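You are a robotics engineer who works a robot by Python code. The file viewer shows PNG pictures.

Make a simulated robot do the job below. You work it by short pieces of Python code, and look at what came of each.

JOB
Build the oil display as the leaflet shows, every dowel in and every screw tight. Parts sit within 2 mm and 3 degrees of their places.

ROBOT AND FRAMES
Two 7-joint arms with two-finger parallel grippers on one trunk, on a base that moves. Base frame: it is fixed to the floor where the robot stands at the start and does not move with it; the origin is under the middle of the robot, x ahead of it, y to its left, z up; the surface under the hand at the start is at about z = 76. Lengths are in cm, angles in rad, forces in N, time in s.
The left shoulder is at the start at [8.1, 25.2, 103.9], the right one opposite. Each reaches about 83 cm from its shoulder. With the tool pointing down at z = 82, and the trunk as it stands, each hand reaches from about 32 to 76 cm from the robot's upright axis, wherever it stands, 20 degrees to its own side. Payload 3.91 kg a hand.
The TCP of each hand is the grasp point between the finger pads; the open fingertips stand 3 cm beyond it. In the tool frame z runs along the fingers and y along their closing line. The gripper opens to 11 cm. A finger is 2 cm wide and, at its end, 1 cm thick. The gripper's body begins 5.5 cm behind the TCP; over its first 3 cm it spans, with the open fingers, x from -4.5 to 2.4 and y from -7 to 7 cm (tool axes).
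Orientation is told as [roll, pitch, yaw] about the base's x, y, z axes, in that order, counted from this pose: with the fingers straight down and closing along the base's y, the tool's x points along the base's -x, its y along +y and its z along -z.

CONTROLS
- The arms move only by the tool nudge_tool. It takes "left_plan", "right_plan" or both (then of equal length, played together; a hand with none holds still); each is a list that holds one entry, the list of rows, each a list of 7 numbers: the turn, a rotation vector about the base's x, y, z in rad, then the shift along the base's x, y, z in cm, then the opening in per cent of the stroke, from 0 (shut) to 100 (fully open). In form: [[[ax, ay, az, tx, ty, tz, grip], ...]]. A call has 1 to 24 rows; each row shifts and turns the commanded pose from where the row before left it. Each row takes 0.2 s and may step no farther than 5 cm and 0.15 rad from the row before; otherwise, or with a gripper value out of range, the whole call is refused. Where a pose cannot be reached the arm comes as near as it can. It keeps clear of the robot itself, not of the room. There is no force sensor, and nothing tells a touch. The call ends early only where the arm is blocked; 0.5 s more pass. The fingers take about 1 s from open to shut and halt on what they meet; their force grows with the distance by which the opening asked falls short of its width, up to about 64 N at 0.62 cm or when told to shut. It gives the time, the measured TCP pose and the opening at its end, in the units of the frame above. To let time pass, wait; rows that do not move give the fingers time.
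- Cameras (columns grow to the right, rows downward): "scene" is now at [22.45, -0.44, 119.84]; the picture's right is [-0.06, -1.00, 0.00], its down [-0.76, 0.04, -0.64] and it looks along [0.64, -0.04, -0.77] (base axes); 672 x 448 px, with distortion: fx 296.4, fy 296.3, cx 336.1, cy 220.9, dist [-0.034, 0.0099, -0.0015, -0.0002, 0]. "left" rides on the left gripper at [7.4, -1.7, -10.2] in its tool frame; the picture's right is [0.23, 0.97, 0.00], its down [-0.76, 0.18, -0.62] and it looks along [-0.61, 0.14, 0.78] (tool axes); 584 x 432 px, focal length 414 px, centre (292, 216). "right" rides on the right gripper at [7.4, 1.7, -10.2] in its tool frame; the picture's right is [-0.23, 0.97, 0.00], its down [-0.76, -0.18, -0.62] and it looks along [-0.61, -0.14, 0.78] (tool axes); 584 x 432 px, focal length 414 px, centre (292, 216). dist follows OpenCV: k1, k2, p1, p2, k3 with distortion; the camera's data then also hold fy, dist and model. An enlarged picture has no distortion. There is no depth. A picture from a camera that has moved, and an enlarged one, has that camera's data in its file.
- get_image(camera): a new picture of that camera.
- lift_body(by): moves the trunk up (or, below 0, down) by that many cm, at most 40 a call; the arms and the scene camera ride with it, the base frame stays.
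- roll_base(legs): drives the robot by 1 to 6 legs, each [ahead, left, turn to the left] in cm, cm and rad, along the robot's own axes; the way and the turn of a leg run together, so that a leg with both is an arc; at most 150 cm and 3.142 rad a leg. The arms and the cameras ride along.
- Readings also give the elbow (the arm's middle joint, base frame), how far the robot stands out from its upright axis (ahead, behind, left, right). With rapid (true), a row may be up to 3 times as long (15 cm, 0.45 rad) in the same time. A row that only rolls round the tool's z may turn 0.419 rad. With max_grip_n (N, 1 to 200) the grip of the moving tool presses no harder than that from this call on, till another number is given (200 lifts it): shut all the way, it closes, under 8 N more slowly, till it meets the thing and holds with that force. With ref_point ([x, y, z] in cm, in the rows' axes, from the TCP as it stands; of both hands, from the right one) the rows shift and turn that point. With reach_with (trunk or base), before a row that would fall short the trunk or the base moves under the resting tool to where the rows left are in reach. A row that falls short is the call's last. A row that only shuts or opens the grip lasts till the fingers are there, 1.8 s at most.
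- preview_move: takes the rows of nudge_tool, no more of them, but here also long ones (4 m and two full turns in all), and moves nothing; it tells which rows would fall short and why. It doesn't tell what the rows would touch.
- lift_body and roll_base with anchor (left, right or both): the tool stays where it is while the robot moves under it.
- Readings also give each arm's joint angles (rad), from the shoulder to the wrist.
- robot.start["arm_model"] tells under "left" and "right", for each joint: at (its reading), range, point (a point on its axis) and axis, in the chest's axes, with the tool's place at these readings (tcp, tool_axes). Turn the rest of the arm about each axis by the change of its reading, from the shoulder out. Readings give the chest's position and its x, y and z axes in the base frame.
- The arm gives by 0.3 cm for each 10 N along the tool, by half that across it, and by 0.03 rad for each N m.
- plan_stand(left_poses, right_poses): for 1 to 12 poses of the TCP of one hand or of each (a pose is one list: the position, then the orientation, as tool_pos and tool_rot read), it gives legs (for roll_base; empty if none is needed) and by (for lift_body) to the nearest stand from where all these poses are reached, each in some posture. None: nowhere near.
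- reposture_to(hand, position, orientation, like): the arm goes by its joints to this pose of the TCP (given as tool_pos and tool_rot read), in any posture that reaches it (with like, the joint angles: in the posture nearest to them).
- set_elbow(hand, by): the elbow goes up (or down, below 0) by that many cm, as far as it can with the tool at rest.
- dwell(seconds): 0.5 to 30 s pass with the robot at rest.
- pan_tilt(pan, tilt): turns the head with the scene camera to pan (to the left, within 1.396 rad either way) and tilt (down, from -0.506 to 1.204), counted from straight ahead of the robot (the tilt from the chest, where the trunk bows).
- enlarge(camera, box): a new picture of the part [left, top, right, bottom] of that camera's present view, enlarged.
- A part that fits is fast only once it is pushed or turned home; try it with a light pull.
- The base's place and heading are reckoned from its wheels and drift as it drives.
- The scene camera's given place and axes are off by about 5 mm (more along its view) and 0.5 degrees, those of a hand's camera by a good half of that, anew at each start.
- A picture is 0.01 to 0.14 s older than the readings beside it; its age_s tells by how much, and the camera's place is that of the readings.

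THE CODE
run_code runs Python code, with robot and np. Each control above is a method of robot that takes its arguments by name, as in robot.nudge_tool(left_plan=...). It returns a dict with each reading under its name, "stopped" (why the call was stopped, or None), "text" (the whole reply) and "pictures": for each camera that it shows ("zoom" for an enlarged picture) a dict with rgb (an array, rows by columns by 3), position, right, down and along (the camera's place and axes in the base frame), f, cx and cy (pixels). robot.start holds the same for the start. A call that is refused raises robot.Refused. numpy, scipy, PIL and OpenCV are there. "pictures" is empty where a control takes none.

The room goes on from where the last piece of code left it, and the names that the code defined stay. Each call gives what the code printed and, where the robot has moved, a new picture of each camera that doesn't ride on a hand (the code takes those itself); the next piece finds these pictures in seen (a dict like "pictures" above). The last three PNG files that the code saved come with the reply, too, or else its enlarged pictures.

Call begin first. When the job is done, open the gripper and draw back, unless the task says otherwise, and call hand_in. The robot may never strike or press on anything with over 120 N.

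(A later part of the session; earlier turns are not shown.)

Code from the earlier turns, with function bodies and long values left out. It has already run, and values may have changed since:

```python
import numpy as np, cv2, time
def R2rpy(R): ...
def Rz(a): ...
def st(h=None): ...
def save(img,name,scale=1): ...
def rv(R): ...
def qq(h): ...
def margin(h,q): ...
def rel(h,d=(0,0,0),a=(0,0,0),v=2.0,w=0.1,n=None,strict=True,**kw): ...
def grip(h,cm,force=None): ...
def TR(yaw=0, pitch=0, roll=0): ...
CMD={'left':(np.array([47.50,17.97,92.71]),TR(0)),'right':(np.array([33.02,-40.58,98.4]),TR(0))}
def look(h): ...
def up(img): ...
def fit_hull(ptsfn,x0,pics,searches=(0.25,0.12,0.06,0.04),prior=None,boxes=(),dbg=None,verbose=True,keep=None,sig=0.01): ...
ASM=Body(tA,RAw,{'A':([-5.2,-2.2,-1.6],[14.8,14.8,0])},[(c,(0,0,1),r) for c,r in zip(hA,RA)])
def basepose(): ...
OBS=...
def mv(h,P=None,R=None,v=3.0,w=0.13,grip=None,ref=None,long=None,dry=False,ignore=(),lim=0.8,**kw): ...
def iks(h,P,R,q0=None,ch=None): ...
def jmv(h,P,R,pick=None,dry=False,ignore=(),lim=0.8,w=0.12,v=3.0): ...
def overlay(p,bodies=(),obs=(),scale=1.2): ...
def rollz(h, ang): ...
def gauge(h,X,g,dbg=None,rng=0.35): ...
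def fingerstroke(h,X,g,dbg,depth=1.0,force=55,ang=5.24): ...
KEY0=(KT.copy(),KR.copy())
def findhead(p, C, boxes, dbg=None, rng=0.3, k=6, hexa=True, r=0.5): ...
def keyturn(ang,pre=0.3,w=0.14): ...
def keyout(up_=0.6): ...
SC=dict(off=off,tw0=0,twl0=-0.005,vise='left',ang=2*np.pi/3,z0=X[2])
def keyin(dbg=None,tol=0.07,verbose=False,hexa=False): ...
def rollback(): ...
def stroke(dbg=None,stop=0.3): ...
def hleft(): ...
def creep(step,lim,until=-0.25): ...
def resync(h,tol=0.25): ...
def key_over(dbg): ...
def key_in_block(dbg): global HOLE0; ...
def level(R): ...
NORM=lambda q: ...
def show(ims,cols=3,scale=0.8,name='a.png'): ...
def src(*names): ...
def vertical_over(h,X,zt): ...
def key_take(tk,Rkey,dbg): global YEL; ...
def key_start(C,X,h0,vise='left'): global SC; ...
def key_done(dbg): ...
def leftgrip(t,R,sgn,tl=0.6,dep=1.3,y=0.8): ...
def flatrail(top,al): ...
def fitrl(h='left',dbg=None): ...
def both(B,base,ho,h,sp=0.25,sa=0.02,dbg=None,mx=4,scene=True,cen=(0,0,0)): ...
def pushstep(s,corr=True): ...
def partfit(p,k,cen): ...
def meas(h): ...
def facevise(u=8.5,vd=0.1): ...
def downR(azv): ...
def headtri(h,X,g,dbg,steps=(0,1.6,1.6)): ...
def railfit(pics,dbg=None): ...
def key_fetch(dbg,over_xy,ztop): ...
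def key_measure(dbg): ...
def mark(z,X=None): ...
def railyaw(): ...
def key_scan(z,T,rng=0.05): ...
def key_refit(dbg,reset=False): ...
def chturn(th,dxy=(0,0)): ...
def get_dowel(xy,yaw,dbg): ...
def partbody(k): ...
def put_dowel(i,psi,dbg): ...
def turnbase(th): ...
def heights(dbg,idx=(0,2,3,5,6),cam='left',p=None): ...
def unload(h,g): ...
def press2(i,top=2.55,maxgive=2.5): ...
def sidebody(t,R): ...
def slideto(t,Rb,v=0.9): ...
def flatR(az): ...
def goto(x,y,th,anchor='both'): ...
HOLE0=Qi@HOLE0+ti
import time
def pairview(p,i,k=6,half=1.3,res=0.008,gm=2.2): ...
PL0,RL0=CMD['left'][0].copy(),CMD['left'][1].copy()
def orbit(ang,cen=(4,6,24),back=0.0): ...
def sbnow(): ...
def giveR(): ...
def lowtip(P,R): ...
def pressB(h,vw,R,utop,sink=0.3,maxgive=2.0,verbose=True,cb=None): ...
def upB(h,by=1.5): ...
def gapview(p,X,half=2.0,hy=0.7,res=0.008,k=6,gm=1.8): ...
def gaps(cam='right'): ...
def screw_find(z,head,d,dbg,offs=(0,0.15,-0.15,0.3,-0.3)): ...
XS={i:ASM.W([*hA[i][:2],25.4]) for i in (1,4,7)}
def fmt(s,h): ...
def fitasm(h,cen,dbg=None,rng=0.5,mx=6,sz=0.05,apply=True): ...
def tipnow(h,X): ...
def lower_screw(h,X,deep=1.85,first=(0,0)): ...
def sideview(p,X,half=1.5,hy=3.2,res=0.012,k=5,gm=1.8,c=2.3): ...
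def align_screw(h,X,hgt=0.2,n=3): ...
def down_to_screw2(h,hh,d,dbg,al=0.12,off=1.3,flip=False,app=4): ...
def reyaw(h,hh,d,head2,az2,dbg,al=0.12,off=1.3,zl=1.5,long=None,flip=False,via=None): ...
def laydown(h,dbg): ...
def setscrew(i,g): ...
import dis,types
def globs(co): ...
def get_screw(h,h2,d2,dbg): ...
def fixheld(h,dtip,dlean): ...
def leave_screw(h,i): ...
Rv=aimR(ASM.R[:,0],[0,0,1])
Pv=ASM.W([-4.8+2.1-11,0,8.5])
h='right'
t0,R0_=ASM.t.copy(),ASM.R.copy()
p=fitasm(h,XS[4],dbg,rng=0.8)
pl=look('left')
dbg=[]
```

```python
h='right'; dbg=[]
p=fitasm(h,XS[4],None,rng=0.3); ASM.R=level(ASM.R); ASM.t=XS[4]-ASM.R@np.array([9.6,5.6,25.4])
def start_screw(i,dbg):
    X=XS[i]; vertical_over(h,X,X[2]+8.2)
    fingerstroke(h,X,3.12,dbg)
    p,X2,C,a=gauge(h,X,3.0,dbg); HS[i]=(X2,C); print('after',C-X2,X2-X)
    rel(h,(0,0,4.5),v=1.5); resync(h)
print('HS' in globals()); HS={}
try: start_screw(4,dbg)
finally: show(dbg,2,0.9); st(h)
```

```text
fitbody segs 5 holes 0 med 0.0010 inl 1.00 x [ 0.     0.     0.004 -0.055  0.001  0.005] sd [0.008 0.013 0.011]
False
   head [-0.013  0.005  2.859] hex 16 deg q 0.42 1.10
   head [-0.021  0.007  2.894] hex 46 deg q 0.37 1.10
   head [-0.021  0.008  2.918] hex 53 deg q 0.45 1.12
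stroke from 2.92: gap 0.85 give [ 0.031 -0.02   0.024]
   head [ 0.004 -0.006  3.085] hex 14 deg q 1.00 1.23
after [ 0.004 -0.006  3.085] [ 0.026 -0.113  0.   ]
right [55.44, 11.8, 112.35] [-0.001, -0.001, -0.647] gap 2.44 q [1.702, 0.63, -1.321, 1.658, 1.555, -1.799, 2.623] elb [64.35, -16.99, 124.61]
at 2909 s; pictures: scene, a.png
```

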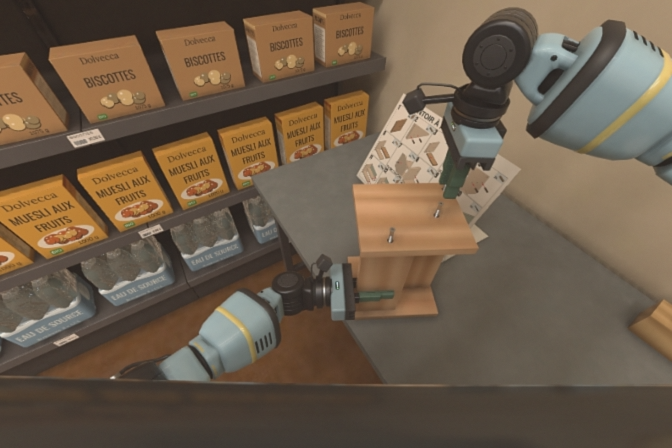

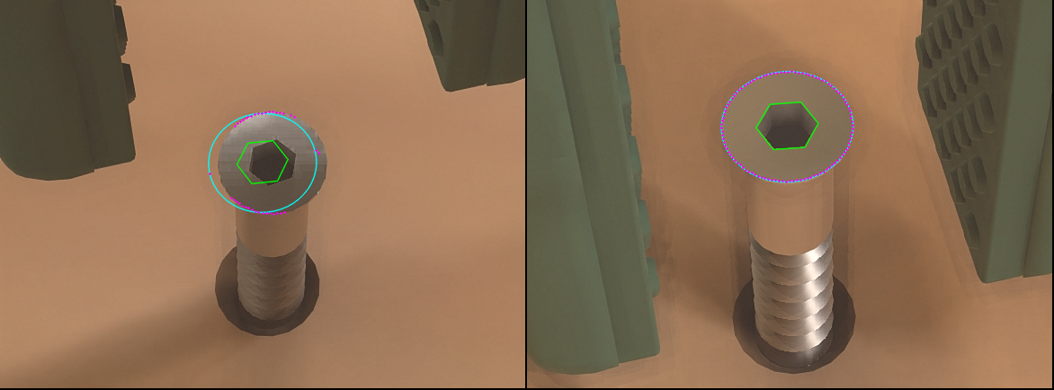

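```python
dbg=[]
try:
    start_screw(7,dbg); mv(h,CMD[h][0]+[0,0,1]); start_screw(1,dbg)
finally: show(dbg,2,0.8); st(h)
```

```text
head [ 0.016 -0.011  2.885] hex 37 deg q 0.85 1.04
   head [ 0.012 -0.006  2.554] hex 12 deg q 0.77 1.10
   head [ 0.003 -0.002  2.793] hex 8 deg q 0.77 1.07
   head [ 0.005 -0.003  2.701] hex 15 deg q 0.78 1.15
stroke from 2.70: gap 0.82 give [-0.071  0.07   0.048]
   head [-0.003 -0.005  3.143] hex 56 deg q 1.00 1.25
after [-0.003 -0.005  3.143] [ 0.103 -0.309  0.   ]
  resync right [-0.02  -0.261 -0.354] [0.004 0.001 0.003]
   head [-0.01   0.002  3.242] hex 20 deg q 0.77 1.08
   head [-0.003  0.001  3.24 ] hex 59 deg q 0.69 1.19
   head [-0.005  0.002  3.229] hex 52 deg q 0.65 1.10
stroke from 3.23: gap 0.86 give [ 0.114 -0.133 -0.09 ]
   head [-0.005 -0.012  3.082] hex 35 deg q 1.00 1.22
after [-0.005 -0.012  3.082] [0.066 0.008 0.   ]
right [44.25, 12.17, 112.42] [0.001, -0.007, -0.525] gap 2.43 q [2.255, 0.421, -2.0, 1.815, 1.981, -1.286, 2.712] elb [59.1, -13.76, 138.85]
at 2950 s; pictures: scene, a.png
```

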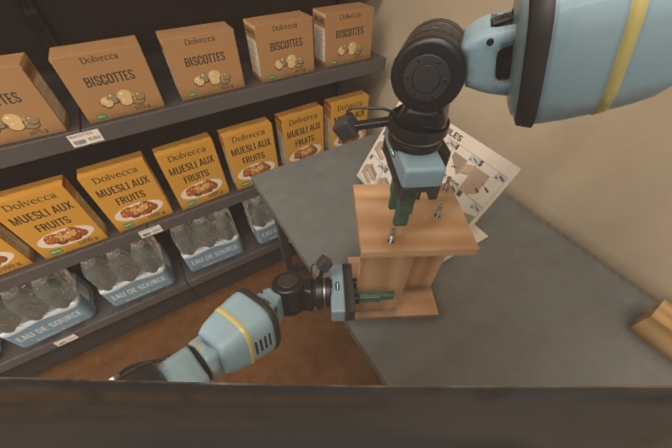

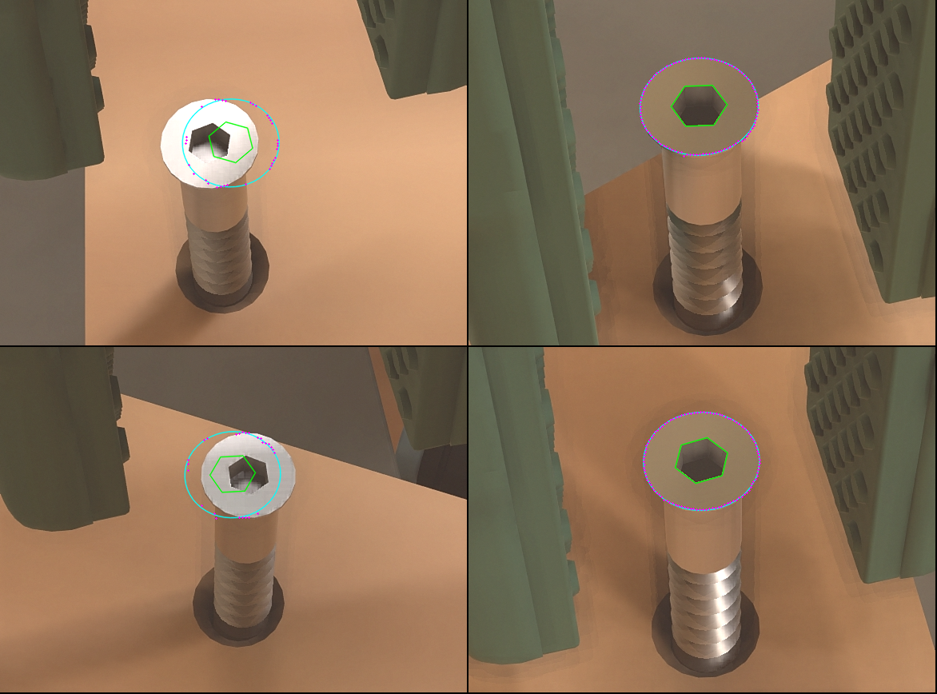

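```python
def brief(fn):
    out=[]
    for i in dis.get_instructions(fn):
        if i.opname in('LOAD_GLOBAL','LOAD_FAST','LOAD_CONST','LOAD_ATTR','LOAD_DEREF','LOAD_FAST_LOAD_FAST','LOAD_SMALL_INT','LOAD_FAST_BORROW','LOAD_FAST_BORROW_LOAD_FAST_BORROW'): out.append(str(i.argval) if not isinstance(i.argval,types.CodeType) else '<fn>')
        elif i.opname.startswith('STORE'): out.append('->%s;'%(i.argval,))
        elif i.opname=='POP_TOP': out.append(';')
        elif i.opname in('BINARY_OP','COMPARE_OP'): out.append(i.argrepr)
        elif i.opname.startswith('CALL'): out.append('()')
    print(fn.__name__+':',' '.join(out),'\n')
for f_ in (key_fetch,key_measure,key_take,key_start,key_done,creep,key_over,key_in_block): brief(f_)
```

```text
key_fetch: right ->h; grip h 11 () ; resync h () ; TR np arctan2 KEY0 1 (1, 0) KEY0 1 (0, 0) () 0 () ->Rk; rollz h qq h () 6 0.3 - () ; mv h 68 -10 max 110 CMD h 0 2 () Rk False ('long',) () ; mv h (86, -26, 100) Rk () ; resync h () ; key_measure dbg () ->('tk', 'Rkey'); fit_hull q 0.7 bool(<) abs tk 2 89.65 - () 0.25 bool(>) Stop key fit poor () key_take ('tk', 'Rkey') () ; mv h 70 -8 ztop 18 + TR 1.3 0 () () ; mv h np r_ ('over_xy', 'ztop') 19 + TR 1.0 0 () () ; resync h () ; key_refit dbg () ; 

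key_measure: right ->h; TR np arctan2 KEY0 1 (1, 0) KEY0 1 (0, 0) () 0 () ->Rk; np r_ HOLE0 None 2 89.66 ->t0; ->pics; ->tops; ->uvs; (-0.9, 0) ->dy; Rz dy () Rk @ ->R; mv ('h', 't0') (0, 0, 4.6) + R False ('long',) () ; look h () ->p; zm ('p', 't0') (0, 0, -2.2) + 2.2 () ->('z', 'pics'); append z () ; np array mark z () float () ->('uv', 'uvs'); append uv () ; tops append onz ('z', 'uv') 89.66 () () ; ; tops 1 ->top; ->d_; top KEY0 1 np array (-1.2, -3.9, -0.1) () np array (1.2, 3.9, 2.5) () top KEY0 1 np array (-0.6, -0.6, 2.4) () np array (0.6, 0.6, 4.5) () top HOLE0 + 2 / (1, 1, 0) * (0, 0, 89.66) + KEY0 1 np array (-0.4, -0.4, 2.4) () np array (0.4, 0.4, 6.5) () ->kb; findhead HOLE0 ('kb', 'd_') 0.3 5 False 0.54 ('rng', 'k', 'hexa', 'r') () ->('Hc', '_'); ->q; ->('_', 'dbg'); d_ += ->dbg; q 0.6 bool(<) HOLE0 ->Hc; top Hc - None 2 ->e; np linalg norm e () ->n; e n / max 0 n 0.32 - () * 6.56 / ->lean; aimR np r_ lean -1 KEY0 1 None None 0 () ->R0k; R0k top <fn> ->F; ->d_; fit_hull F <fn> np zeros 4 () pics 1 None (0.25, 0.12, 0.06) <fn> d_ <fn> False ('prior', 'boxes', 'dbg', 'keep', 'verbose') () ->xx; ('dbg', 'd_') ->i; up i () ; ->i; += ->dbg; F xx () ->t; ->R; print marks tops tri tri ('pics', 'uvs') () 0 hole Hc q %.2f q % () ; print key top t axis R None None 2 x xx q %.2f fit_hull q % () ; t R ; ->i; 

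key_take: right ->('h', 'tk'); 0.3 Rkey None None 2 * + ->Pg; yellow OBS OBS pop yellow () ->YEL; mv ('h', 'Pg') 4.3 Rkey None None 2 * - Rkey False ('long',) () ; settle ('h', 'Pg') 4.0 Rkey None None 2 * - Rkey 0.1 0.008 2 ('tol', 'atol', 'n') () ; mv h CMD h 0 4.0 Rkey None None 2 * + 1.0 0.3 ('v', 'lim') () ; print settle ('h', 'Pg') Rkey 0.06 0.007 4 (0.4, 1, 0.6) ('tol', 'atol', 'n', 'wts') () () ; grip h 0 64 () ->g; print gap g () ; 7.2 g bool(<) 7.7 bool(<) ; Stop key gap %.2f g % () toolnow h () 0 CMD h 0 - ->off; rel h -3 Rkey None None 2 * 0.75 ('v',) () ; toolnow h () 0 CMD h 0 - off - ->gv; np linalg norm gv () 0.45 bool(>) Stop key binds %s gv % () rel h -6 Rkey None None 2 * 1.5 ('v',) () ; resync h () ; np array (0, 0.03, -0.25) () np eye 3 () KEY T ->None; 13.0 KEY L ->None; mv h (84, -22, 102) TR 1.5 0 () () ; look h () ->('p', 'p'); tool ->('P', 'R'); ->d_; zm ('p', 'P') R (0, 0, 1) @ + 1.5 () zm ('p', 'P') R (0, 0, 9.5) @ + 6 () ->pics; fit_key p tool ('pics', 'd_') 0.15 0.03 (0.3, 0.15, 0.08, 0.04) ('dbg', 'sp', 'sa', 'searches') () KEY T ->None; ->('_', 'dbg'); d_ ->i; up i () ; ->i; += ->dbg; print key in hand KEY T 0 rv KEY T 1 () tip keytip np zeros 3 () np eye 3 () () q %.2f fit_hull q % () ; ; ->i; 

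key_start: right ->h; CMD h 1 ->R; keytip np zeros 3 () R () ->tt; mv ('h', 'C') (0, 0, 1.6) + tt - R 1.5 ('v',) () ; rollz h qq h () 6 2.6 + () ; resync h () ; toolnow h () ->T; rel ('h', 'C') (0, 0, 1.0) + keytip T () - 1 ('v',) () ; dict np zeros 3 () 0 0 vise 0 X 2 ('h0', 'C') copy () ('off', 'tw0', 'twl0', 'vise', 'ang', 'z0', 'h0', 'C') () ->SC; 

key_done: right ->h; spin h SC tw SC twl - 0.02 + keytip CMD h () () ; print left twist twist left () right twist h () SC tw0 - () ; rel h (0, 0, 1.6) 0.4 ('v',) () ; resync h () ; look h () ->('p', 'dbg'); append up zm p SC C 6 () () () ; 

creep: hleft () until bool(>) qq right () 6 step + 2.88 bool(>) keyout 0.7 () ; rollback () ; keyin dbg () ; keyturn step () ; SC tw lim bool(>) hleft () until bool(>) 

key_over: rel right (0, 0, 4) () ; rollz right qq right () 6 0.3 - () ; resync right () ; TR np arctan2 KEY0 1 (1, 0) KEY0 1 (0, 0) () 0 () ->Rk; keytip np zeros 3 () Rk () ->tt; mv right 68 -14 max CMD right 0 2 2 - 108 () Rk False ('long',) () ; mv right (84, -27, 104) Rk () ; resync right () ; mv right HOLE0 (0, 0, 3) + tt - Rk 2 ('v',) () ; 

key_in_block: range 4 () ->k; look right () ->('p', 'p'); tool ->T; ->d_; findhead p HOLE0 keyboxes T () ('d_', 'k') 0 bool(==) 0.6 0.25 5 False 0.54 ('rng', 'k', 'hexa', 'r') () ->('Hc', '_'); ->('q', '_'); Hc (0, 0, 1.0) + keytip T () - ->e; print   hole Hc HOLE0 - err e q %.2f q % () ; q 0.7 bool(<) ('dbg', 'd_') += ->dbg; Stop holder hole not found () Hc ->HOLE0; np hypot e None 2 () 0.1 bool(<) abs e 2 () 0.3 bool(<) ; rel right ('e', 'k') 0 bool(==) 1 0.7 * 1 ('v',) () ; ; dbg += ->dbg; 0 CMD right 0 - ->off; rel right (0, 0, -2.0) 0.5 ('v',) () ; toolnow right () 0 CMD right 0 - off - ->g; g 2 0.3 bool(>) Stop key meets the block %s g % () rel right 0 0 76.75 keytip toolnow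 right () () 2 - 0.6 ('v',) () ; toolnow right () ->T; print   tip keytip T () give T 0 CMD right 0 - off - () ; grip right 11 () ; resync right () ; mv right CMD right 0 (0, 0, 8) + 2 ('v',) () ; YEL OBS yellow ->None; dbg append up look right () () () ;
at 2950 s; pictures: none, as the robot has not moved
```

```python
h='right'; dbg=[]
Rk=TR(np.arctan2(KEY0[1][1,0],KEY0[1][0,0]),0)
rollz(h,qq(h)[6]-0.3); resync(h); grip(h,11)
mv(h,[68,-10,112.4],Rk,long=False); st(h)
mv(h,(86,-26,100),Rk); resync(h); st(h)
tk,Rkey=key_measure(dbg); print(fit_hull.q)
show(dbg,3,0.8)
```

```text
resync right [-0.151  0.24   0.077] [ 0.005 -0.001 -0.   ]
Traceback (most recent call last):
  File "code345", line 4, in <module>
    mv(h,[68,-10,112.4],Rk,long=False); st(h)
    ~~^^^^^^^^^^^^^^^^^^^^^^^^^^^^^^^^
Stop: right hand would fall short: row 12 (row 12: joint 7 at its end (1 is at the shoulder); short by 0.5 cm and 0.052 rad; another posture of the arm reaches the last pose; with reach_with the robot looks for a place from which the rows are in reach)
at 2953 s; pictures: scene
```

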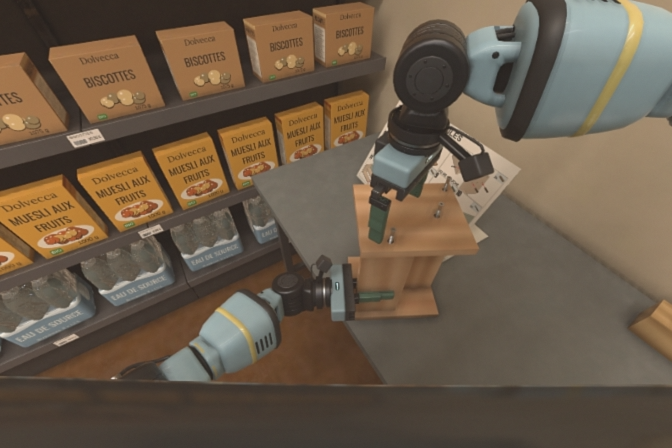

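```python
h='right'
print(R2rpy(Rk)); mv(h,[68,-10,112.4],TR(1.3,0),long=False); st(h)
mv(h,[80,-20,104],TR(0.6,0),long=False); st(h)
print([(q.round(1).tolist(),round(float(margin(h,q).min()),2)) for q in iks(h,np.array([93.7,-30.6,94]),Rk)])
print(mv(h,(86,-26,100),Rk,dry=True,long=False))
```

```text
[ 0.     0.    -1.617]
right [67.96, -10.0, 112.22] [0.005, -0.003, 1.298] gap 11.02 q [2.131, 1.344, -1.822, 1.977, 1.705, -1.651, 0.283] elb [65.35, -40.95, 128.26]
right [80.35, -19.98, 104.06] [-0.002, 0.001, 0.603] gap 11.02 q [1.955, 1.52, -1.852, 1.656, 1.574, -1.503, 0.489] elb [63.35, -45.91, 125.12]
[([1.6, 1.3, -1.8, 0.8, 1.8, -1.2, 2.0], 0.76), ([1.6, 1.3, -1.8, 0.8, -1.3, 1.2, -1.1], 0.73), ([-1.0, 2.1, 0.0, 0.8, 2.7, -1.0, 1.8], 0.11), ([-1.1, 2.3, -0.4, 0.8, 0.2, 1.0, -1.6], 0.05)]
clear [(7.4, 'tip', 'yellow', 17), (9.7, 'finger', 'yellow', 17), (9.9, 'finger', 'wall', 17), (10.0, 'tip', 'red', 17), (10.4, 'body', 'wall', 17)] q [ 1.888  1.532 -1.911  1.404  1.609 -1.381  2.438]
True
at 2957 s; pictures: scene
```

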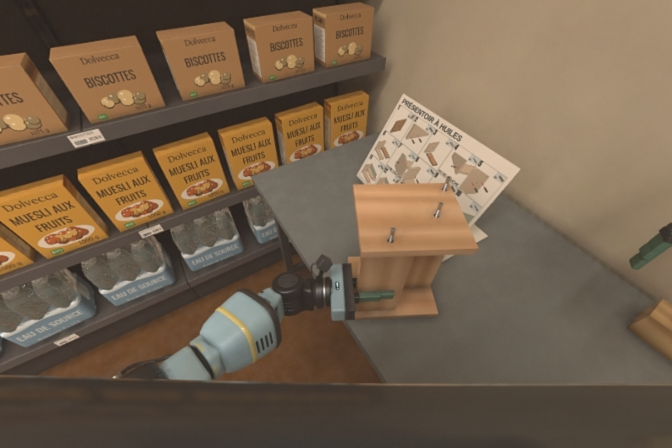

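```python
dbg=[]
mv(h,(86,-26,100),Rk,long=False); resync(h); st(h)
tk,Rkey=key_measure(dbg); print(fit_hull.q, HOLE0); st(h)
show(dbg,3,0.8)
```

```text
right [86.12, -26.06, 99.94] [-0.003, 0.0, -1.62] gap 11.02 q [1.744, 1.525, -1.761, 1.389, 1.607, -1.389, 2.433] elb [63.36, -46.0, 124.65]
Traceback (most recent call last):
  File "code347", line 3, in <module>
    tk,Rkey=key_measure(dbg); print(fit_hull.q, HOLE0); st(h)
            ~~~~~~~~~~~^^^^^
Stop: too near: [(-0.0, 'finger', 'red', 14)]
at 2961 s; pictures: scene
```

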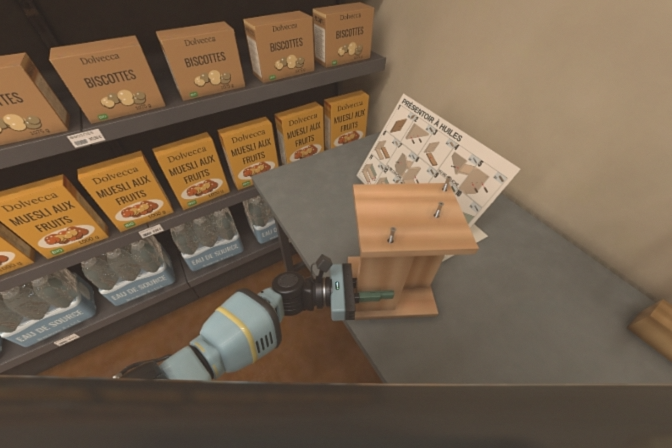

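```python
print(HOLE0, KEY0[0], [(t.round(2),lo,hi) for t,R_,lo,hi in OBS['red']], [(t.round(2),lo,hi) for t,R_,lo,hi in OBS['yellow']])
t0=np.r_[HOLE0[:2],89.66]
print(mv(h,t0+[0,0,6],Rk,dry=True,long=False))
mv(h,t0+[0,0,6],Rk,long=False); resync(h)
p=look(h); save(up(overlay(p,[],['red','yellow','holder'])) if False else overlay(p,[],['red','yellow','holder']),'a.png',1.5); st(h)
```

```text
[ 93.684 -30.687  83.1  ] [ 93.792 -30.949  89.675] [(array([ 93.7, -39.2,  89.5]), array([-1.9, -1.9, -6.4]), array([1.9, 1.9, 6.4]))] [(array([ 93.8, -30.7,  86.5]), array([-4. , -1.3, -3.4]), array([4. , 1.3, 3.4]))]
clear [(2.0, 'finger', 'wall', 3), (2.5, 'body', 'wall', 3), (2.9, 'tip', 'wall', 3), (3.2, 'tip', 'yellow', 3), (3.6, 'wrist', 'wall', 3)] q [ 1.614  1.341 -1.82   0.848  1.802 -1.273  2.046]
True
right [93.53, -30.58, 95.75] [-0.005, 0.001, -1.615] gap 11.02 q [1.583, 1.337, -1.775, 0.841, 1.789, -1.286, 2.046] elb [65.53, -40.12, 122.72]
at 2963 s; pictures: scene, a.png
```

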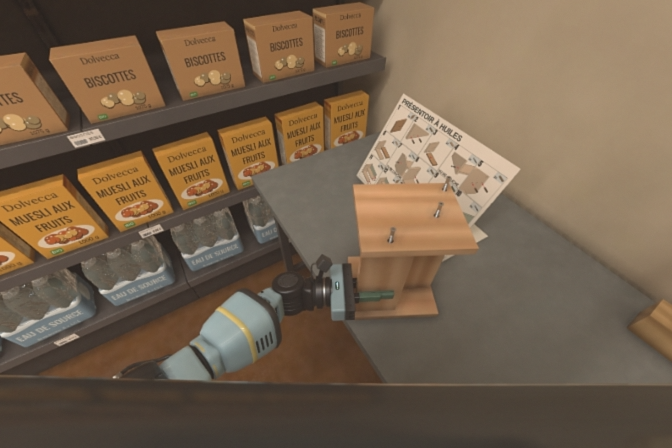

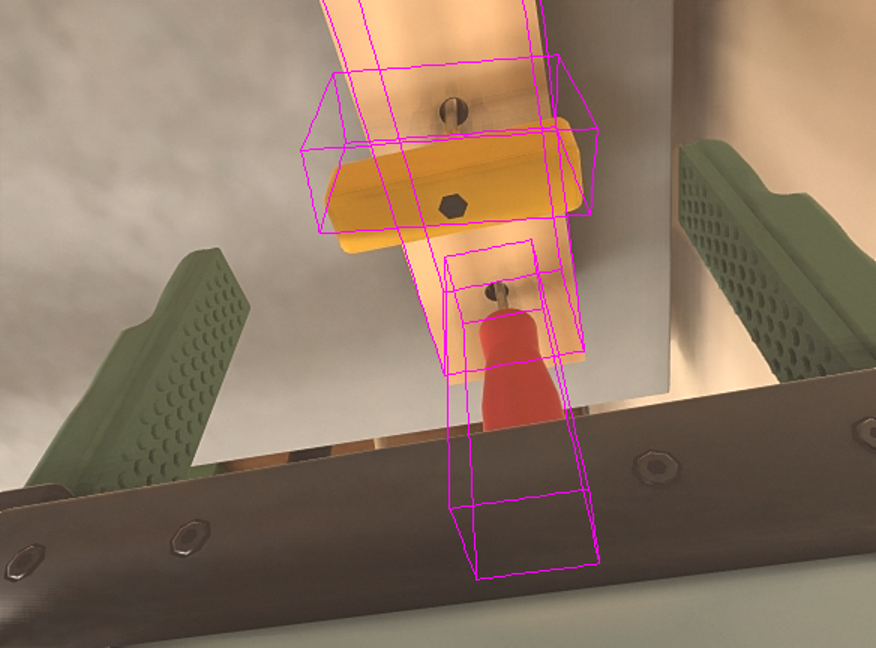

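```python
dbg=[]
tk,Rkey=key_measure(dbg); print(fit_hull.q, HOLE0); st(h)
show(dbg,3,0.8)
```

```text
Traceback (most recent call last):
  File "code349", line 2, in <module>
    tk,Rkey=key_measure(dbg); print(fit_hull.q, HOLE0); st(h)
            ~~~~~~~~~~~^^^^^
Stop: too near: [(-1.0, 'finger', 'red', 11), (-0.1, 'tip', 'red', 11)]
at 2966 s; pictures: scene
```

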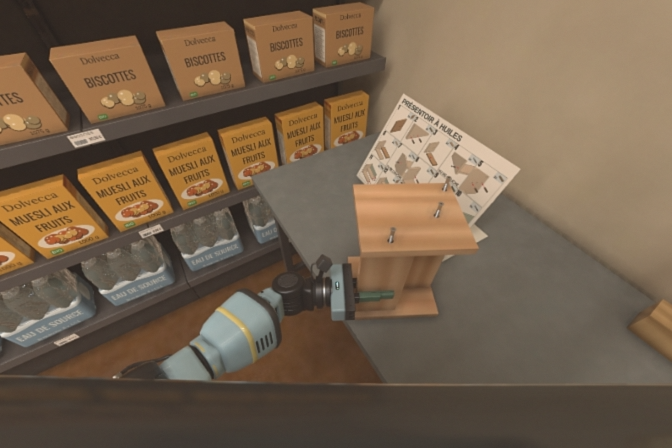

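```python
st(h); print(CMD[h][0],R2rpy(CMD[h][1]),len(dbg))
p=look(h); save(overlay(p,[],['red','yellow','holder']),'a.png',1.5)
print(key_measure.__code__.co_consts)
dis.dis(key_measure.__code__) if False else None
```

```text
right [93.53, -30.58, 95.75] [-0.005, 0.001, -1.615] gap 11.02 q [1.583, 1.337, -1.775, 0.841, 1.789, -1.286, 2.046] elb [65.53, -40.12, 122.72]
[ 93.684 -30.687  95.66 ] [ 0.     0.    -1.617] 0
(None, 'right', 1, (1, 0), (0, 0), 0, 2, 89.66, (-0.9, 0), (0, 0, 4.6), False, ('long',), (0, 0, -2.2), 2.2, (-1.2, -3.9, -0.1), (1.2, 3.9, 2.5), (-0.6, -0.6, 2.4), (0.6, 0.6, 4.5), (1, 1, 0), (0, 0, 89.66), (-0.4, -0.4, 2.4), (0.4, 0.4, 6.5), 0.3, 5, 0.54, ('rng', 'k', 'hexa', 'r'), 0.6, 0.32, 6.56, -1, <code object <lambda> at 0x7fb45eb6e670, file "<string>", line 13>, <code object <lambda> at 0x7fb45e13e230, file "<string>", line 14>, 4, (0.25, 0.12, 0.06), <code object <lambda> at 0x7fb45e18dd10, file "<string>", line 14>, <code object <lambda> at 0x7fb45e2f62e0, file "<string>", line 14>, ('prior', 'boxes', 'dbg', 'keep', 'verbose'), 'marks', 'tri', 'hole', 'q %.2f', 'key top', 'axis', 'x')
at 2968 s; pictures: a.png
```

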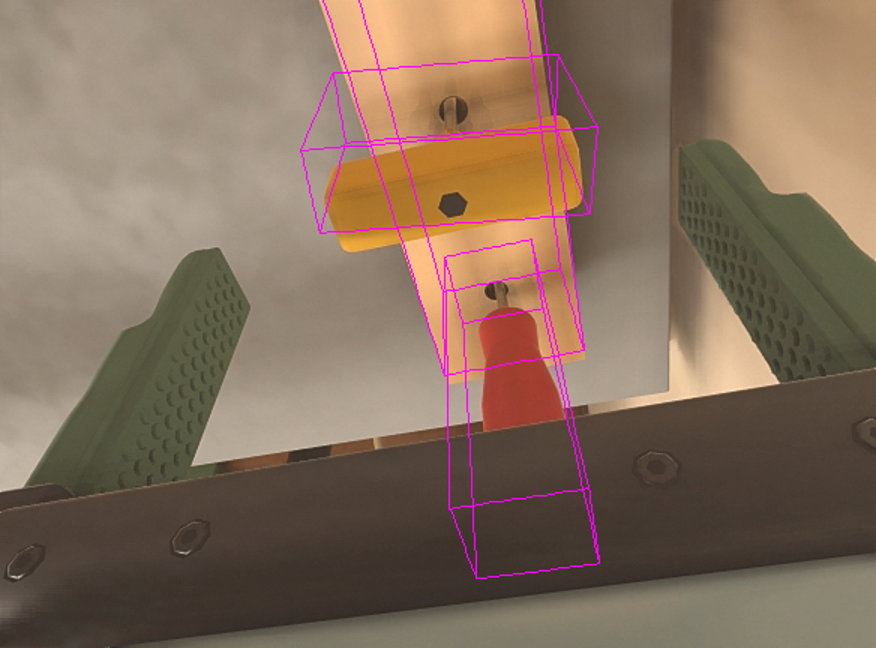

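```python
print(rv(OBS['red'][0][1]))
grip(h,7.5)
ok=mv(h,t0+[0,0,4.6],Rz(-0.9)@Rk,dry=True,long=False)
if ok:
    dbg=[]; tk,Rkey=key_measure(dbg); print(fit_hull.q, HOLE0); st(h)
    show(dbg,3,0.8)
```

```text
[ 0.     0.    -0.044]
clear [(-0.8, 'camera', 'wall', 6), (1.7, 'tip', 'yellow', 6), (1.8, 'finger', 'red', 6), (2.4, 'body', 'wall', 0), (2.4, 'tip', 'red', 6)] q [ 1.561  1.325 -1.805  0.824  1.824 -1.244  2.933]
["too near: [(-0.8, 'camera', 'wall', 6)]"]
at 2969 s; pictures: scene
```

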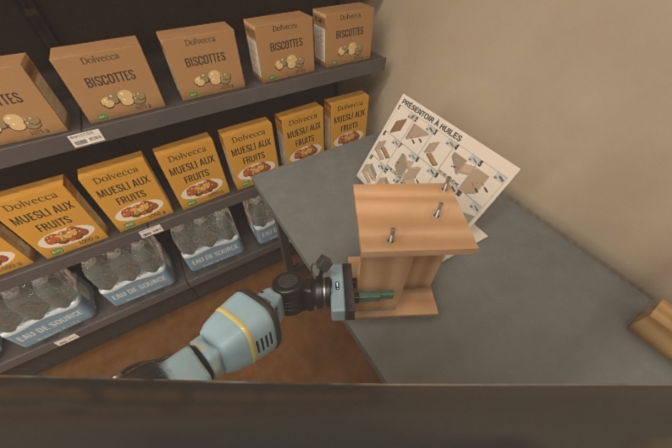

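```python
print([i.opname for i in dis.get_instructions(key_measure)][:40].count('UNARY_NEGATIVE'))
Rk=TR(np.arctan2(-KEY0[1][1,0],-KEY0[1][0,0]),0); print(R2rpy(Rk))
mv(h,t0+[-1,0,11],CMD[h][1]); mv(h,(85,-25,102),CMD[h][1]); mv(h,(85,-25,102),TR(0,0),long=False); mv(h,(86,-26,100),Rk,long=False); grip(h,11); resync(h); st(h)
dbg=[]; tk,Rkey=key_measure(dbg); print(fit_hull.q, HOLE0); st(h)
show(dbg,3,0.8)
```

```text
2
[0.    0.    1.525]
right [85.86, -25.9, 99.94] [-0.002, 0.003, 1.524] gap 11.0 q [1.499, 1.532, -1.504, 1.405, 1.588, -1.396, -0.7] elb [63.1, -46.22, 124.39]
marks [array([ 93.564, -31.354,  89.66 ]), array([ 93.531, -31.453,  89.66 ])] tri [ 93.572 -31.373  89.568] hole [ 93.684 -30.687  83.1  ] q 0.00
key top [ 93.53  -31.508  89.692] axis [ 0.014  0.069 -0.998] x [-0.001 -0.055  0.032 -0.   ] q 0.62
0.6201550387596899 [ 93.684 -30.687  83.1  ]
right [93.65, -30.73, 94.26] [-0.003, -0.003, 1.525] gap 11.0 q [1.393, 1.328, -1.543, 0.82, 1.726, -1.283, -1.101] elb [65.61, -40.22, 121.59]
at 2982 s; pictures: scene, a.png
```

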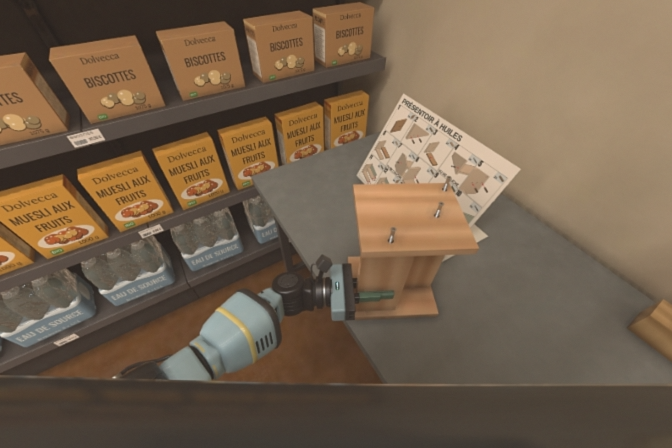

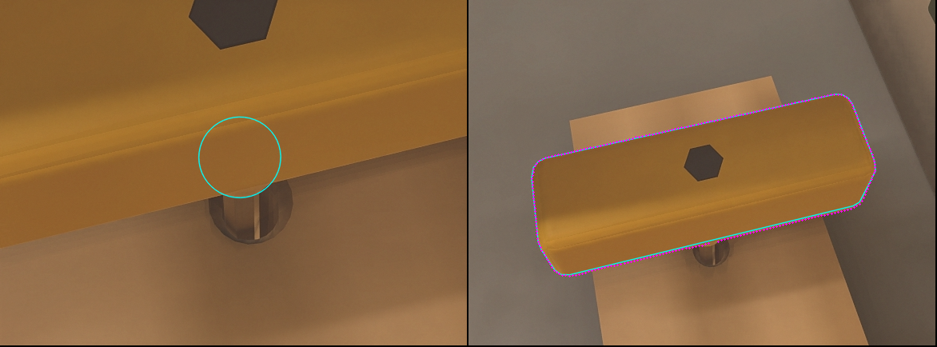

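```python
p=look(h); top=np.array([93.55,-31.42,89.66])
kb=[(top,KEY0[1],np.array([-1.2,-3.9,-0.1]),np.array([1.2,3.9,2.5])),(top,KEY0[1],np.array([-0.6,-0.6,2.4]),np.array([0.6,0.6,4.5])),(top,KEY0[1],np.array([-0.4,-0.4,2.4]),np.array([0.4,0.4,6.5]))]
d_=[]; r_=findhead(p,HOLE0+[0,-0.62,0],kb,d_,rng=0.3,k=5,hexa=False,r=0.54); print(r_[0],r_[2])
show(d_,2,0.8)
```

```text
[ 93.796 -31.119  83.1  ] 1.0
at 2982 s; pictures: a.png
```

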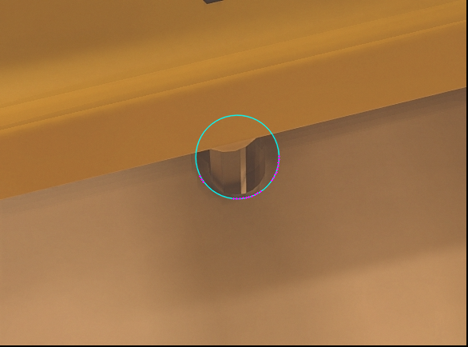

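```python
dl=r_[0]-HOLE0; HOLE0=r_[0].copy()
for k_ in OBS: OBS[k_]=[(b_[0]+dl,)+tuple(b_[1:]) for b_ in OBS[k_]]
dbg=[]; tk,Rkey=key_measure(dbg); print(fit_hull.q); show(dbg,3,0.8)
```

```text
marks [array([ 93.494, -31.386,  89.66 ]), array([ 93.61 , -31.512,  89.66 ])] tri [ 93.656 -31.327  89.29 ] hole [ 93.875 -31.182  83.1  ] q 1.00
key top [ 93.618 -31.492  89.639] axis [ 0.01   0.012 -1.   ] x [ 0.009  0.02  -0.021  0.   ] q 0.99
0.9883268482490273
at 2986 s; pictures: scene, a.png
```

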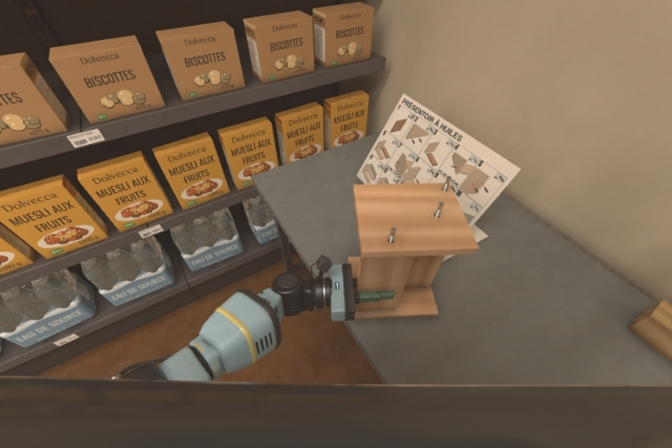

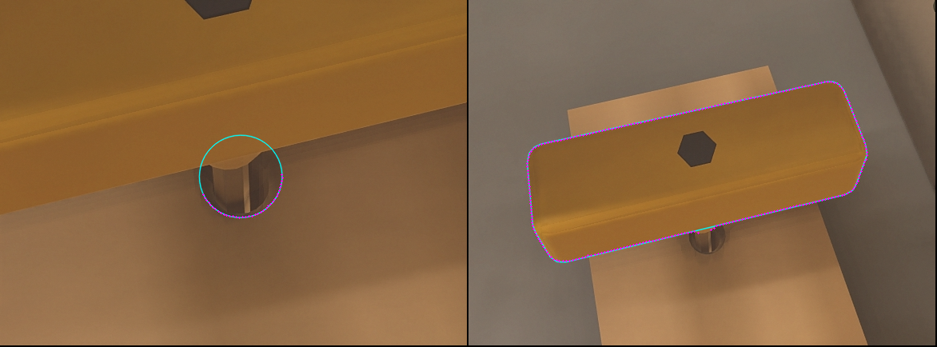

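```python
dbg=[]
key_take(tk,Rkey,[])
ztop=XS[4][2]
mv(h,[70,-8,ztop+18],TR(1.3,0)); st(h)
mv(h,[52,14,ztop+19],TR(1.0,0)); resync(h); st(h)
key_refit(dbg); show(dbg,2,0.9)
```

```text
(array([-0.033, -0.015, -0.065]), array([-0.002, -0.002,  0.001]))
gap 7.53
  resync right [ 0.193  0.169 -0.018] [ 0.003  0.002 -0.005]
key in hand [ 0.046  0.055 -0.21 ] [ 0.007 -0.016 -0.   ] tip [-0.156 -0.034 12.788] q 0.97
right [70.0, -8.12, 121.25] [-0.003, 0.004, 1.299] gap 7.53 q [1.819, 1.204, -1.21, 1.773, 1.693, -1.995, 0.255] elb [66.39, -35.88, 127.15]
right [51.84, 14.03, 122.07] [0.0, 0.006, 1.0] gap 7.53 q [2.018, 0.504, -1.487, 1.518, 1.808, -1.799, 1.005] elb [61.64, -14.23, 133.43]
  scan [(np.float64(0.292), np.float64(0.0)), (np.float64(0.29), np.float64(0.001)), (np.float64(0.246), np.float64(-0.001)), (np.float64(0.238), np.float64(0.002)), (np.float64(0.195), np.float64(-0.002)), (np.float64(0.179), np.float64(0.003))]
key in hand [ 0.044  0.053 -0.217] [ 0.006 -0.016 -0.001] tip [-0.158 -0.025 12.781] q 0.94
at 2999 s; pictures: scene, a.png
```

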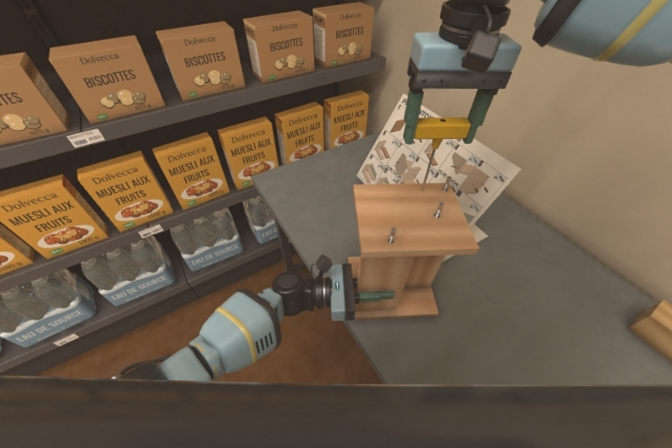

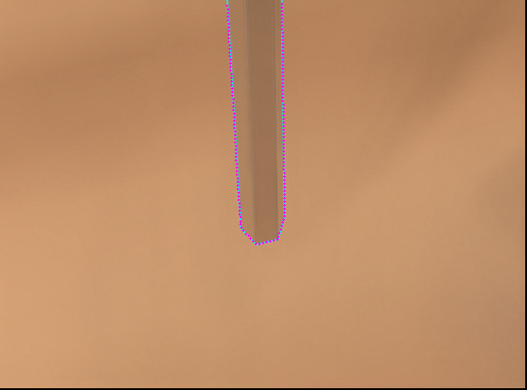

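```python
dbg=[]; t_=time.time()
X2,C=HS[4]
key_start(C,X2,C[2]-X2[2])
try:
    keyin(dbg,hexa=True); keyturn(2.85-qq(h)[6]); stroke(dbg)
finally: show(dbg[:6],3,0.8); st(h); print(hleft(),time.time()-t_)
```

```text
seat: depth 0.37 side 0.03 da -0.16 servo 1 give [-0.064  0.076  0.181]
  turned  302 head 2.77 twist 0.006 -0.006 give [-0.051 -0.015  0.306] q7 2.78
  seat: depth 0.30 side 0.00 da 0.00 servo 2 give [-0.015  0.022  0.248]
  turned  604 head 2.59 twist 0.010 -0.004 give [-0.02   0.063  0.374] q7 2.79
right [55.35, 11.67, 118.09] [0.014, 0.003, -0.871] gap 7.53 q [2.155, 0.625, -1.778, 1.627, 1.887, -1.581, 2.794] elb [63.12, -18.55, 135.52]
2.5816327171317086 179.22326493263245
at 3031 s; pictures: scene, a.png
```

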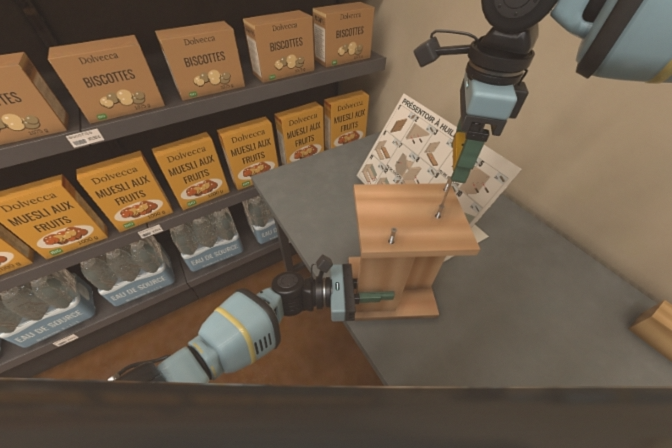

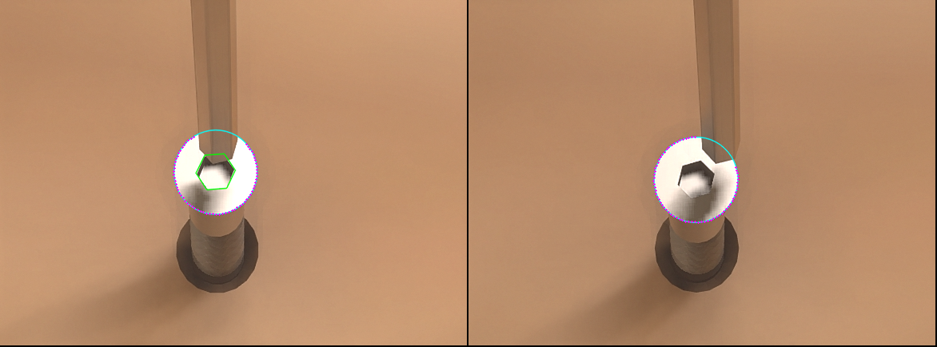

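```python
def strokes(budget=100,stop=0.3):
    global dbg
    dbg=[]; t_=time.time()
    try:
        while hleft()>stop+0.02 and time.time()-t_<budget:
            stroke(dbg,stop=stop)
            if SC['tw']>0.05 or abs(SC['C'][2]-SC['z0']-hleft())>0.3: print('ATTENTION'); break
    finally: show(dbg[-3:],3,0.6); print('left %.2f'%hleft(),'wall %.0f'%(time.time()-t_),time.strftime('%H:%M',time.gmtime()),qq('right').round(2))
strokes()
```

```text
seat: depth 0.36 side 0.02 da 0.00 servo 1 give [ 0.002 -0.074  0.191]
  turned  906 head 2.33 twist 0.012 -0.006 give [0.102 0.023 0.347] q7 2.79
  seat: depth 0.33 side 0.02 da 0.00 servo 1 give [-0.093 -0.14   0.218]
  turned 1208 head 2.08 twist 0.028 -0.009 give [-0.116 -0.152  0.333] q7 2.79
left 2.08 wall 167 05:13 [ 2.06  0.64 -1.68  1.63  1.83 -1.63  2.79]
at 3063 s; pictures: scene, a.png
```

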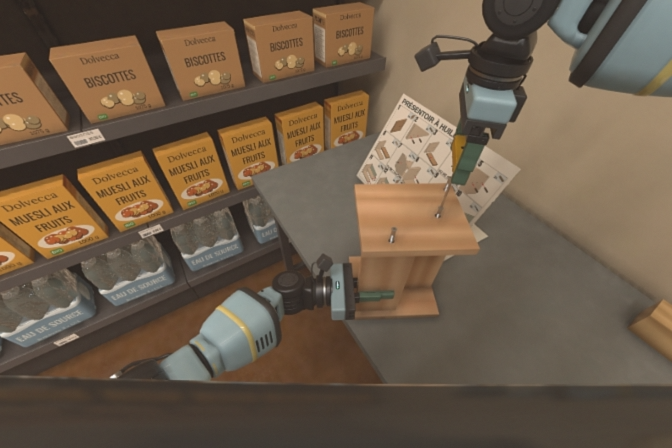

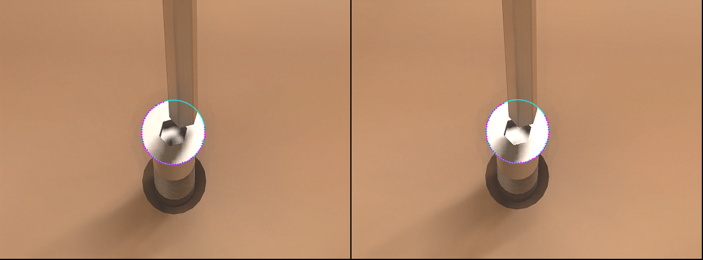

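```python
strokes(110)
```

```text
seat: depth 0.30 side 0.03 da 0.00 servo 2 give [ 0.015 -0.107  0.25 ]
  turned 1513 head 1.86 twist 0.015 -0.009 give [-0.101 -0.106  0.331] q7 2.81
  seat: depth 0.30 side 0.03 da 0.00 servo 2 give [-0.058  0.003  0.249]
  turned 1814 head 1.59 twist 0.023 -0.010 give [-0.046 -0.052  0.288] q7 2.80
left 1.57 wall 193 05:17 [ 2.    0.65 -1.61  1.64  1.78 -1.66  2.8 ]
at 3097 s; pictures: scene, a.png
```

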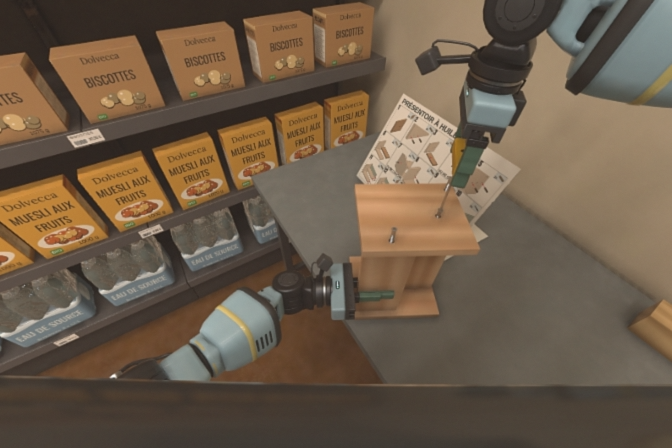

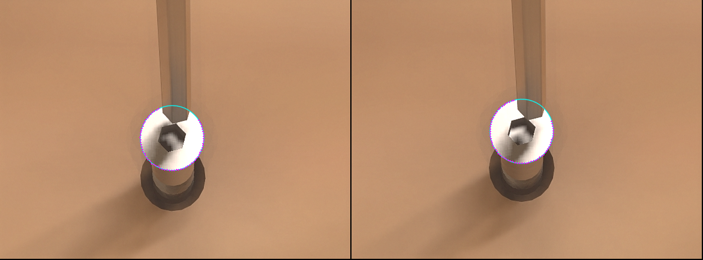

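```python
strokes(110)
```

```text
seat: depth 0.33 side 0.03 da 0.00 servo 1 give [0.001 0.049 0.221]
  turned 2118 head 1.29 twist 0.022 -0.009 give [-0.036  0.03   0.275] q7 2.80
  seat: depth 0.26 side 0.05 da 0.00 servo 3 give [-0.026 -0.101  0.293]
  turned 2422 head 1.08 twist 0.023 -0.011 give [-0.138  0.015  0.301] q7 2.80
left 1.07 wall 192 05:20 [ 2.03  0.64 -1.66  1.63  1.8  -1.63  2.8 ]
at 3130 s; pictures: scene, a.png
```

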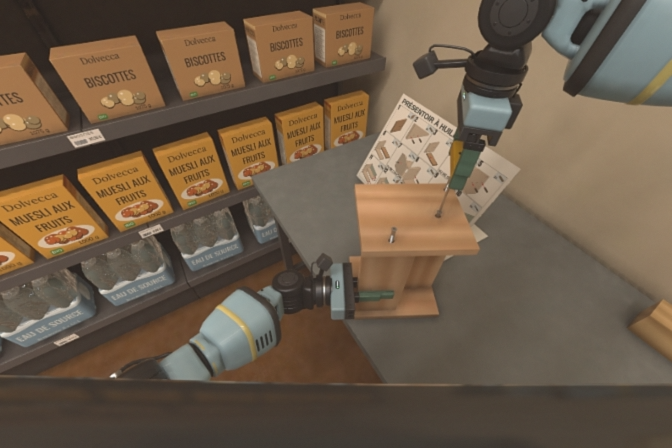

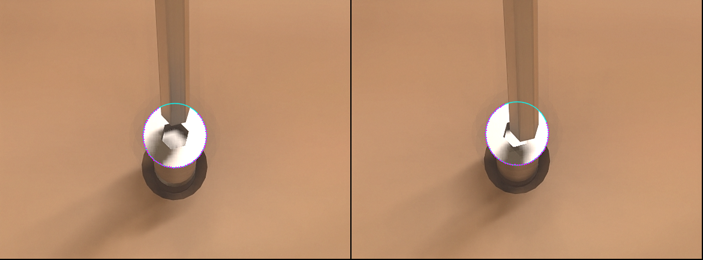

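```python
strokes(110)
```

```text
seat: depth 0.31 side 0.05 da 0.00 servo 3 give [-0.056 -0.01   0.239]
  turned 2725 head 0.86 twist 0.019 -0.015 give [-0.133 -0.074  0.341] q7 2.81
  seat: depth 0.32 side 0.05 da 0.00 servo 0 give [-0.02  -0.058  0.224]
  turned 3028 head 0.54 twist 0.042 -0.013 give [-0.086 -0.051  0.267] q7 2.78
left 0.56 wall 186 05:23 [ 1.97  0.65 -1.6   1.63  1.77 -1.66  2.78]
at 3162 s; pictures: scene, a.png
```

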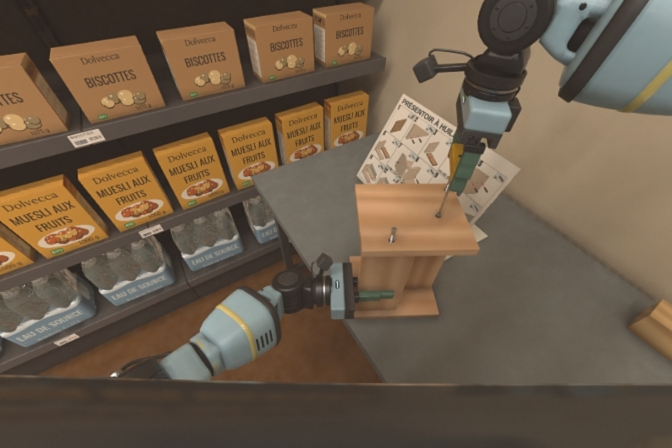

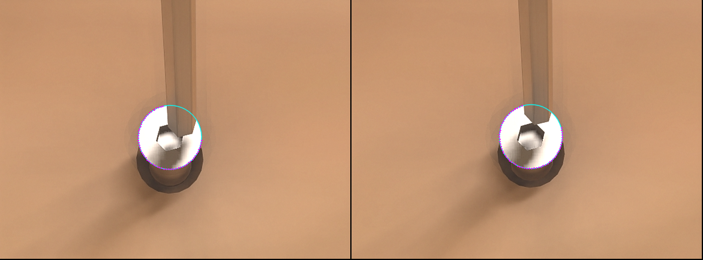

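```python
dbg=[]; stroke(dbg,stop=0.3); stroke(dbg,stop=0.1); show(dbg,3,0.6); print(hleft())
```

```text
seat: depth 0.28 side 0.06 da 0.00 servo 0 give [-0.013  0.012  0.274]
  turned 3333 head 0.31 twist 0.031 -0.012 give [0.016 0.058 0.296] q7 2.80
  seat: depth 0.30 side 0.06 da 0.00 servo 0 give [ 0.042 -0.006  0.251]
  turned 3582 head 0.10 twist 0.033 -0.021 give [ 0.021 -0.036  0.295] q7 1.81
0.10000000000000009
at 3192 s; pictures: scene, a.png
```

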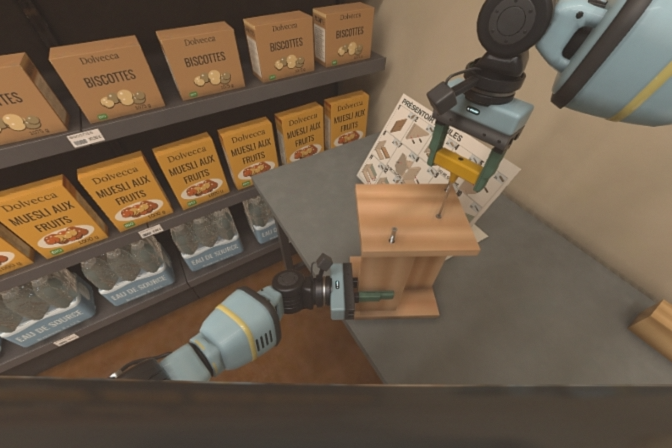

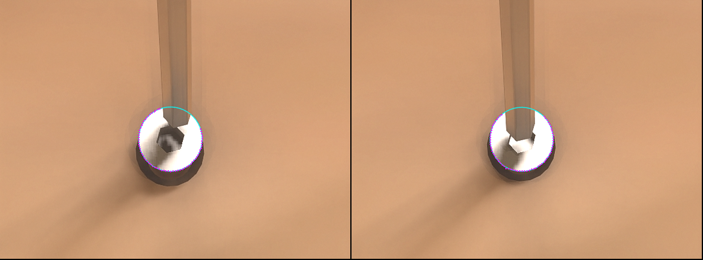

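```python
dbg=[]; keyout(0.7); rollback(); keyin(dbg); creep(0.26,0.055,until=-0.2); print(hleft()); show(dbg,3,0.6)
```

```text
seat: depth 0.26 side 0.07 da 0.00 servo 0 give [-0.024  0.017  0.289]
  turned 3596 head 0.15 twist 0.037 -0.014 give [-0.18   0.042  0.322] q7 -2.18
  turned 3611 head 0.03 twist 0.041 -0.014 give [-0.141  0.084  0.197] q7 -1.93
  turned 3626 head 0.01 twist 0.034 -0.014 give [-0.165  0.026  0.287] q7 -1.66
  turned 3641 head 0.08 twist 0.034 -0.012 give [-0.066 -0.005  0.392] q7 -1.40
  turned 3656 head 0.06 twist 0.033 -0.013 give [-0.037  0.003  0.287] q7 -1.14
  turned 3671 head 0.08 twist 0.037 -0.015 give [-0.058 -0.071  0.33 ] q7 -0.88
  turned 3686 head -0.00 twist 0.029 -0.016 give [-0.123  0.002  0.232] q7 -0.62
  turned 3701 head -0.05 twist 0.034 -0.016 give [-0.072  0.014  0.262] q7 -0.37
  turned 3716 head 0.01 twist 0.033 -0.014 give [-0.071 -0.003  0.38 ] q7 -0.11
  turned 3731 head 0.02 twist 0.037 -0.015 give [-0.077 -0.019  0.313] q7 0.14
  turned 3745 head 0.03 twist 0.030 -0.015 give [-0.054 -0.001  0.322] q7 0.41
  turned 3760 head -0.03 twist 0.032 -0.017 give [-0.015 -0.008  0.26 ] q7 0.67
  turned 3775 head -0.07 twist 0.034 -0.018 give [-0.031 -0.106  0.271] q7 0.93
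  turned 3790 head -0.01 twist 0.049 -0.024 give [-0.121 -0.027  0.369] q7 1.17
  turned 3805 head -0.03 twist 0.074 -0.036 give [-0.148 -0.033  0.292] q7 1.41
-0.08621677542575412
at 3210 s; pictures: scene, a.png
```

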